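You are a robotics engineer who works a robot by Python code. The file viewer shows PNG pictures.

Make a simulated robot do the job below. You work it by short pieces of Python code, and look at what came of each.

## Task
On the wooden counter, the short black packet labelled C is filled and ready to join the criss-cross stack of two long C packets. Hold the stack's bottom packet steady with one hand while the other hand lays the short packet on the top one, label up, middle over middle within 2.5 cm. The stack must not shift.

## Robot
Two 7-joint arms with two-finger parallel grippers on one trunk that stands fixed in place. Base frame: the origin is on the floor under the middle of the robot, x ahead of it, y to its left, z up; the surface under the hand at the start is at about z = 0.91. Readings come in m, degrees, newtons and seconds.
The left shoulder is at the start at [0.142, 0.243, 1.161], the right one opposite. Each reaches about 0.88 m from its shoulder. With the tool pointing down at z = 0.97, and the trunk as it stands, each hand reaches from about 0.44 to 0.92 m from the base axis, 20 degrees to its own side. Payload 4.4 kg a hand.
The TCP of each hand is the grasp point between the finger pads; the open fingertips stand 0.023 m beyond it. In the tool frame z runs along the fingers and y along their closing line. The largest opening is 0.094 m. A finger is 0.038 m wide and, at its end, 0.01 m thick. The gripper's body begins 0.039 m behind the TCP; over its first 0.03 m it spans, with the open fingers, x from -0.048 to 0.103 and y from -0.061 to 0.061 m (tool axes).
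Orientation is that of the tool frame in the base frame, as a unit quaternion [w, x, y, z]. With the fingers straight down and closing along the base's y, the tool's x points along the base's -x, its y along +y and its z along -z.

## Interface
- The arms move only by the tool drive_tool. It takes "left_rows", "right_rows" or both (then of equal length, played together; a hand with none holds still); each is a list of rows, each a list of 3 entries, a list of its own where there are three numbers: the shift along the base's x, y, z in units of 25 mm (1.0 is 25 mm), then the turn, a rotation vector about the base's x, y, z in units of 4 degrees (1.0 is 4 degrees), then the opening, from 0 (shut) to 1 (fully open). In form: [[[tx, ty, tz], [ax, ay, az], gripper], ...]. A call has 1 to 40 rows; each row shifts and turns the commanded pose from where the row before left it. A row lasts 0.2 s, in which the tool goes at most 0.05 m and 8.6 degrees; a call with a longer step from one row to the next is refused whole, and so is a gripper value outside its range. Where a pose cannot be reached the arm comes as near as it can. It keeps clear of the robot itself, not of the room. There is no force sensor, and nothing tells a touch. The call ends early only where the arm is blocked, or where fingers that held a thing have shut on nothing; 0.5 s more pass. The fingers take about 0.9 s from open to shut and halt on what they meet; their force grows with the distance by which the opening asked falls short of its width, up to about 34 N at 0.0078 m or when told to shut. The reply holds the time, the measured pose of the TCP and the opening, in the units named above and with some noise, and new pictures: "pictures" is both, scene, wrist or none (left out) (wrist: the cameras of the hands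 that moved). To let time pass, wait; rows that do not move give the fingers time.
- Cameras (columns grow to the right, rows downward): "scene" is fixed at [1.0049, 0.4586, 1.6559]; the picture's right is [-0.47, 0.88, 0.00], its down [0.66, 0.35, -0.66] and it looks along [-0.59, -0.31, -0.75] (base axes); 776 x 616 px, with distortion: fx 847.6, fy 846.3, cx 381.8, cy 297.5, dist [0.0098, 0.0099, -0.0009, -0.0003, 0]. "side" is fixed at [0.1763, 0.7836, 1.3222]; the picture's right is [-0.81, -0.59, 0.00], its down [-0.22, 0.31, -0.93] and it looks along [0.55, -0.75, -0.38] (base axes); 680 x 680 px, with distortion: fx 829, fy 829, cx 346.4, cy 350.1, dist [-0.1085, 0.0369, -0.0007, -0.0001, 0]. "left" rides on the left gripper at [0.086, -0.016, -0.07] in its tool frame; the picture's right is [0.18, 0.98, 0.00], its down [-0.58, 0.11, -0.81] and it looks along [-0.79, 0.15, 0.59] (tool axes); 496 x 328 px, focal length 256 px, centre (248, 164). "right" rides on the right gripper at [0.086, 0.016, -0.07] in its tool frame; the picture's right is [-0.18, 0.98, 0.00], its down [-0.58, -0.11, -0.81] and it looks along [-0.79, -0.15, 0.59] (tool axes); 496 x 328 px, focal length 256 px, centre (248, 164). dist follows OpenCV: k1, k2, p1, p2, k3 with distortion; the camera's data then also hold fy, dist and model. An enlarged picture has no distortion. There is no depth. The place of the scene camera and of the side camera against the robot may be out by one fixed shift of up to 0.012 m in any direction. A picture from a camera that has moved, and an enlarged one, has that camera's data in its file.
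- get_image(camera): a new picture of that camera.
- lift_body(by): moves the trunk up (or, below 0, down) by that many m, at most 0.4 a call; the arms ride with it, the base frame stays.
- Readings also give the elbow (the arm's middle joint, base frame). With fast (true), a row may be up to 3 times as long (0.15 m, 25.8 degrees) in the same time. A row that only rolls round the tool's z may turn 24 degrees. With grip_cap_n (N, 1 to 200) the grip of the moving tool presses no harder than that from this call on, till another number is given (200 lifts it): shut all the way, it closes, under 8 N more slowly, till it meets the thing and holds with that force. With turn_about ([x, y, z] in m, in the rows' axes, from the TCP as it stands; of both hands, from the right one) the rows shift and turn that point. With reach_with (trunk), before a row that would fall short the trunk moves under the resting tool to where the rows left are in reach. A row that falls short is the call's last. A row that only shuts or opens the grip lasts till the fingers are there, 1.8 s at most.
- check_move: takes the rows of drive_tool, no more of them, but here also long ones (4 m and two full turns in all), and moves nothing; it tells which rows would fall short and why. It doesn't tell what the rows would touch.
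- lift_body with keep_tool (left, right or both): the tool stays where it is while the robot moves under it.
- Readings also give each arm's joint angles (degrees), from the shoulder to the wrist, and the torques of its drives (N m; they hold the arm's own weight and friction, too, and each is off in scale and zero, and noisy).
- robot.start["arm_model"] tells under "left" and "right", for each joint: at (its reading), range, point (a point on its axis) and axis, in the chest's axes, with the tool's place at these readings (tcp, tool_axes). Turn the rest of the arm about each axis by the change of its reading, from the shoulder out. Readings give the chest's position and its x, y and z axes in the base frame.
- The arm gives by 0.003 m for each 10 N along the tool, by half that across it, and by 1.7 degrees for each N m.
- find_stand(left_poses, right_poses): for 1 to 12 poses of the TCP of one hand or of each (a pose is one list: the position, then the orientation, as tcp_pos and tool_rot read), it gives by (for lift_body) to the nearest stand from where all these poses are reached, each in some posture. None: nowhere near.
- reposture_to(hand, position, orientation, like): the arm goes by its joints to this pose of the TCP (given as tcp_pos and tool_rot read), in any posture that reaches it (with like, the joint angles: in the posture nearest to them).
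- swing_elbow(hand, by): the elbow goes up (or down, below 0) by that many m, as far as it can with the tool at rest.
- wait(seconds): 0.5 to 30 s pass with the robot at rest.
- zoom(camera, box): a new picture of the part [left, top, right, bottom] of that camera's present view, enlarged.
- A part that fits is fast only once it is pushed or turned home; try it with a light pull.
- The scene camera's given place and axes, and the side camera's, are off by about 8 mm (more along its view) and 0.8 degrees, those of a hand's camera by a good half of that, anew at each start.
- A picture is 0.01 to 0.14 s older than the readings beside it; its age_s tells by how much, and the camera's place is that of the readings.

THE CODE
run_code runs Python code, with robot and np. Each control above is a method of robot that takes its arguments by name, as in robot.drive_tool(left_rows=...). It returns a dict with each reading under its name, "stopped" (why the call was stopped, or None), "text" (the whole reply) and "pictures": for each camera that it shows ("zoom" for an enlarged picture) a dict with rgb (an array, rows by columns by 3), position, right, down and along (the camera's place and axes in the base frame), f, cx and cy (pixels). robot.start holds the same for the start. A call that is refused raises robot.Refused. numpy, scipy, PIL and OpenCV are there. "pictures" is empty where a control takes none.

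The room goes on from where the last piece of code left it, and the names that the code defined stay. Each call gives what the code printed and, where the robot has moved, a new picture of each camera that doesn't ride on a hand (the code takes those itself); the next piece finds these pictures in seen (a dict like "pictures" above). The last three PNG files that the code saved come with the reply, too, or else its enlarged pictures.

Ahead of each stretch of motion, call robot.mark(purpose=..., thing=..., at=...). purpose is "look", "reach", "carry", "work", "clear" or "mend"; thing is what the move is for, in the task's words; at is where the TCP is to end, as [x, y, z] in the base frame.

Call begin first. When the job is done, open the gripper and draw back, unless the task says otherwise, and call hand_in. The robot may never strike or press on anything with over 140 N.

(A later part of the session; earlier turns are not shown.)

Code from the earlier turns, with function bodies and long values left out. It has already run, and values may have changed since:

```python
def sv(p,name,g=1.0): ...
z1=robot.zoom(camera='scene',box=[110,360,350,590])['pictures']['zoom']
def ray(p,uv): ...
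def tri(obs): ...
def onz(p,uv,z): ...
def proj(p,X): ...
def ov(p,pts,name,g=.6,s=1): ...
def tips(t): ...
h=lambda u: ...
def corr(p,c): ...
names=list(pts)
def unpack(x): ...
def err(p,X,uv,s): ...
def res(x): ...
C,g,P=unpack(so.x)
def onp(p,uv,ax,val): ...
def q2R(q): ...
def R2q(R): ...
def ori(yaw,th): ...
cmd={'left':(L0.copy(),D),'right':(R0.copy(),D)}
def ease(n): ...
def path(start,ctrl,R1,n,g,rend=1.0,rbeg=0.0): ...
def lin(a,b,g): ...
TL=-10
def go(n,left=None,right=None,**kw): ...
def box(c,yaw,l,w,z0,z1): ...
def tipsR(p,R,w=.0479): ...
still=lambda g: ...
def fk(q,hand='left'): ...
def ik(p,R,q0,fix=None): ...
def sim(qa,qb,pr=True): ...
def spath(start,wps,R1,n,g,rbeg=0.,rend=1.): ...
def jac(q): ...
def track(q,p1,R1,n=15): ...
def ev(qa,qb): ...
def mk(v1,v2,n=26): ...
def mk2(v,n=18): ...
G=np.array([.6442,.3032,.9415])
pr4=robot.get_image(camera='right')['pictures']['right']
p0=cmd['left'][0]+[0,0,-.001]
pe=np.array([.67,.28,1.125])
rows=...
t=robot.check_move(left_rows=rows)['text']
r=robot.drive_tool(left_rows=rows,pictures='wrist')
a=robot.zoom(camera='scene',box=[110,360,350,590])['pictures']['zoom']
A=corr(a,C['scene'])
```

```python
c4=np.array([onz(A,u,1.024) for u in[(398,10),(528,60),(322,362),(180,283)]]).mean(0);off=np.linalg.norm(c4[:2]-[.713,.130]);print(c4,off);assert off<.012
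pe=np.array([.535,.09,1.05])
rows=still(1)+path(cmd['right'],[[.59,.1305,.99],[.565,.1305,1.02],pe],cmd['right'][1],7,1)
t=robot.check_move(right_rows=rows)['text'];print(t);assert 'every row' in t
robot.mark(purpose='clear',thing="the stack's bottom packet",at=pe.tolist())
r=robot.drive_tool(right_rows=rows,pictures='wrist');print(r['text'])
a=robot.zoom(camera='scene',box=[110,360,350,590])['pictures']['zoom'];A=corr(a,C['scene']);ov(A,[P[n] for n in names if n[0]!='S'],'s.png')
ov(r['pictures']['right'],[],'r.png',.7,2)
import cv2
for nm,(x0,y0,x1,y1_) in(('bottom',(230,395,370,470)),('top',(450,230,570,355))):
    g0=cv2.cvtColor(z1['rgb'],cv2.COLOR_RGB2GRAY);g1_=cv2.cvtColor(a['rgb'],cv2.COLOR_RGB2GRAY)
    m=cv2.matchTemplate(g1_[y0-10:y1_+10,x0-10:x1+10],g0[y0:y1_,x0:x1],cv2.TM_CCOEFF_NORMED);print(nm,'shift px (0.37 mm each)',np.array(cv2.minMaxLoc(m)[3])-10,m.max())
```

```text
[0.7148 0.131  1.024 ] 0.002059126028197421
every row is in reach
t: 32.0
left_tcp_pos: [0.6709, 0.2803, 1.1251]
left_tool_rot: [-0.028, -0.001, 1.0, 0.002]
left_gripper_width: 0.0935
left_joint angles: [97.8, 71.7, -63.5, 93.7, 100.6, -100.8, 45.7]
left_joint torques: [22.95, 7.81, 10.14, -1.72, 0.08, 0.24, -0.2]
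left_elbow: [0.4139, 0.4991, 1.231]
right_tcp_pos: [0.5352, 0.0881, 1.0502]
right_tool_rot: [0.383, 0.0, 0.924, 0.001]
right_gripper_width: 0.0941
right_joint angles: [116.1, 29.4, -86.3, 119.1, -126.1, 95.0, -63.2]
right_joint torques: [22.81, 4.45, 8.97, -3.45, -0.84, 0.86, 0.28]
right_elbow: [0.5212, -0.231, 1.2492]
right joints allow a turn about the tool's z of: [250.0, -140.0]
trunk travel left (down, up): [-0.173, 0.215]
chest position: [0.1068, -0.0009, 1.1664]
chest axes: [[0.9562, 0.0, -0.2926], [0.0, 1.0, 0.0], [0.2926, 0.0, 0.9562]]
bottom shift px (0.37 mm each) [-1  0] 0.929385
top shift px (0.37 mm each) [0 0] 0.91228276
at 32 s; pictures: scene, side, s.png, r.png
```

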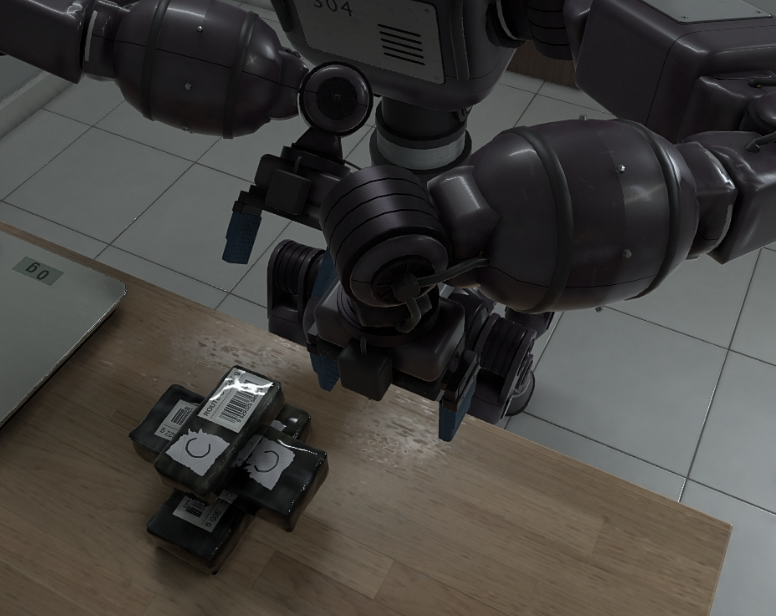

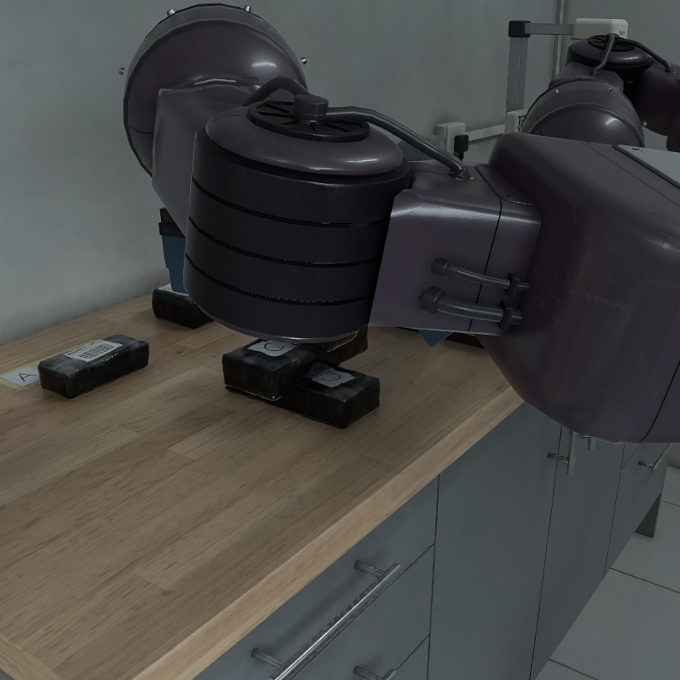

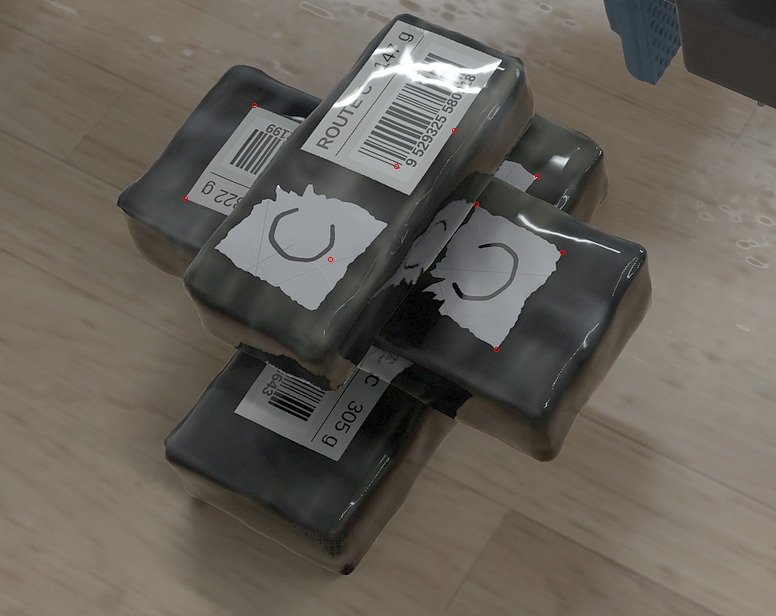

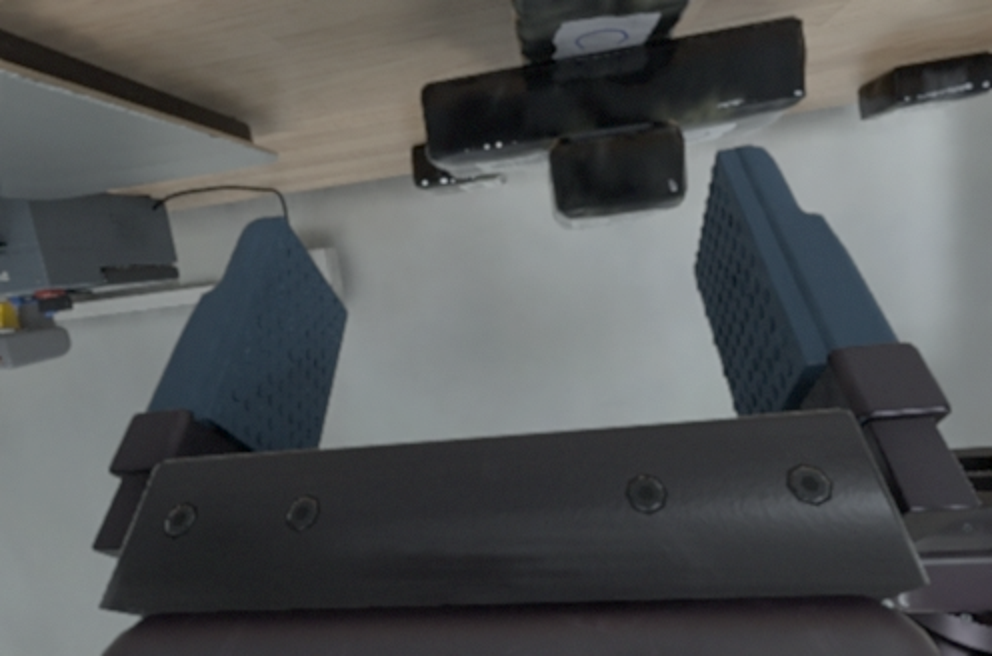

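Request:
hand_in()

```text
Handed in.
```

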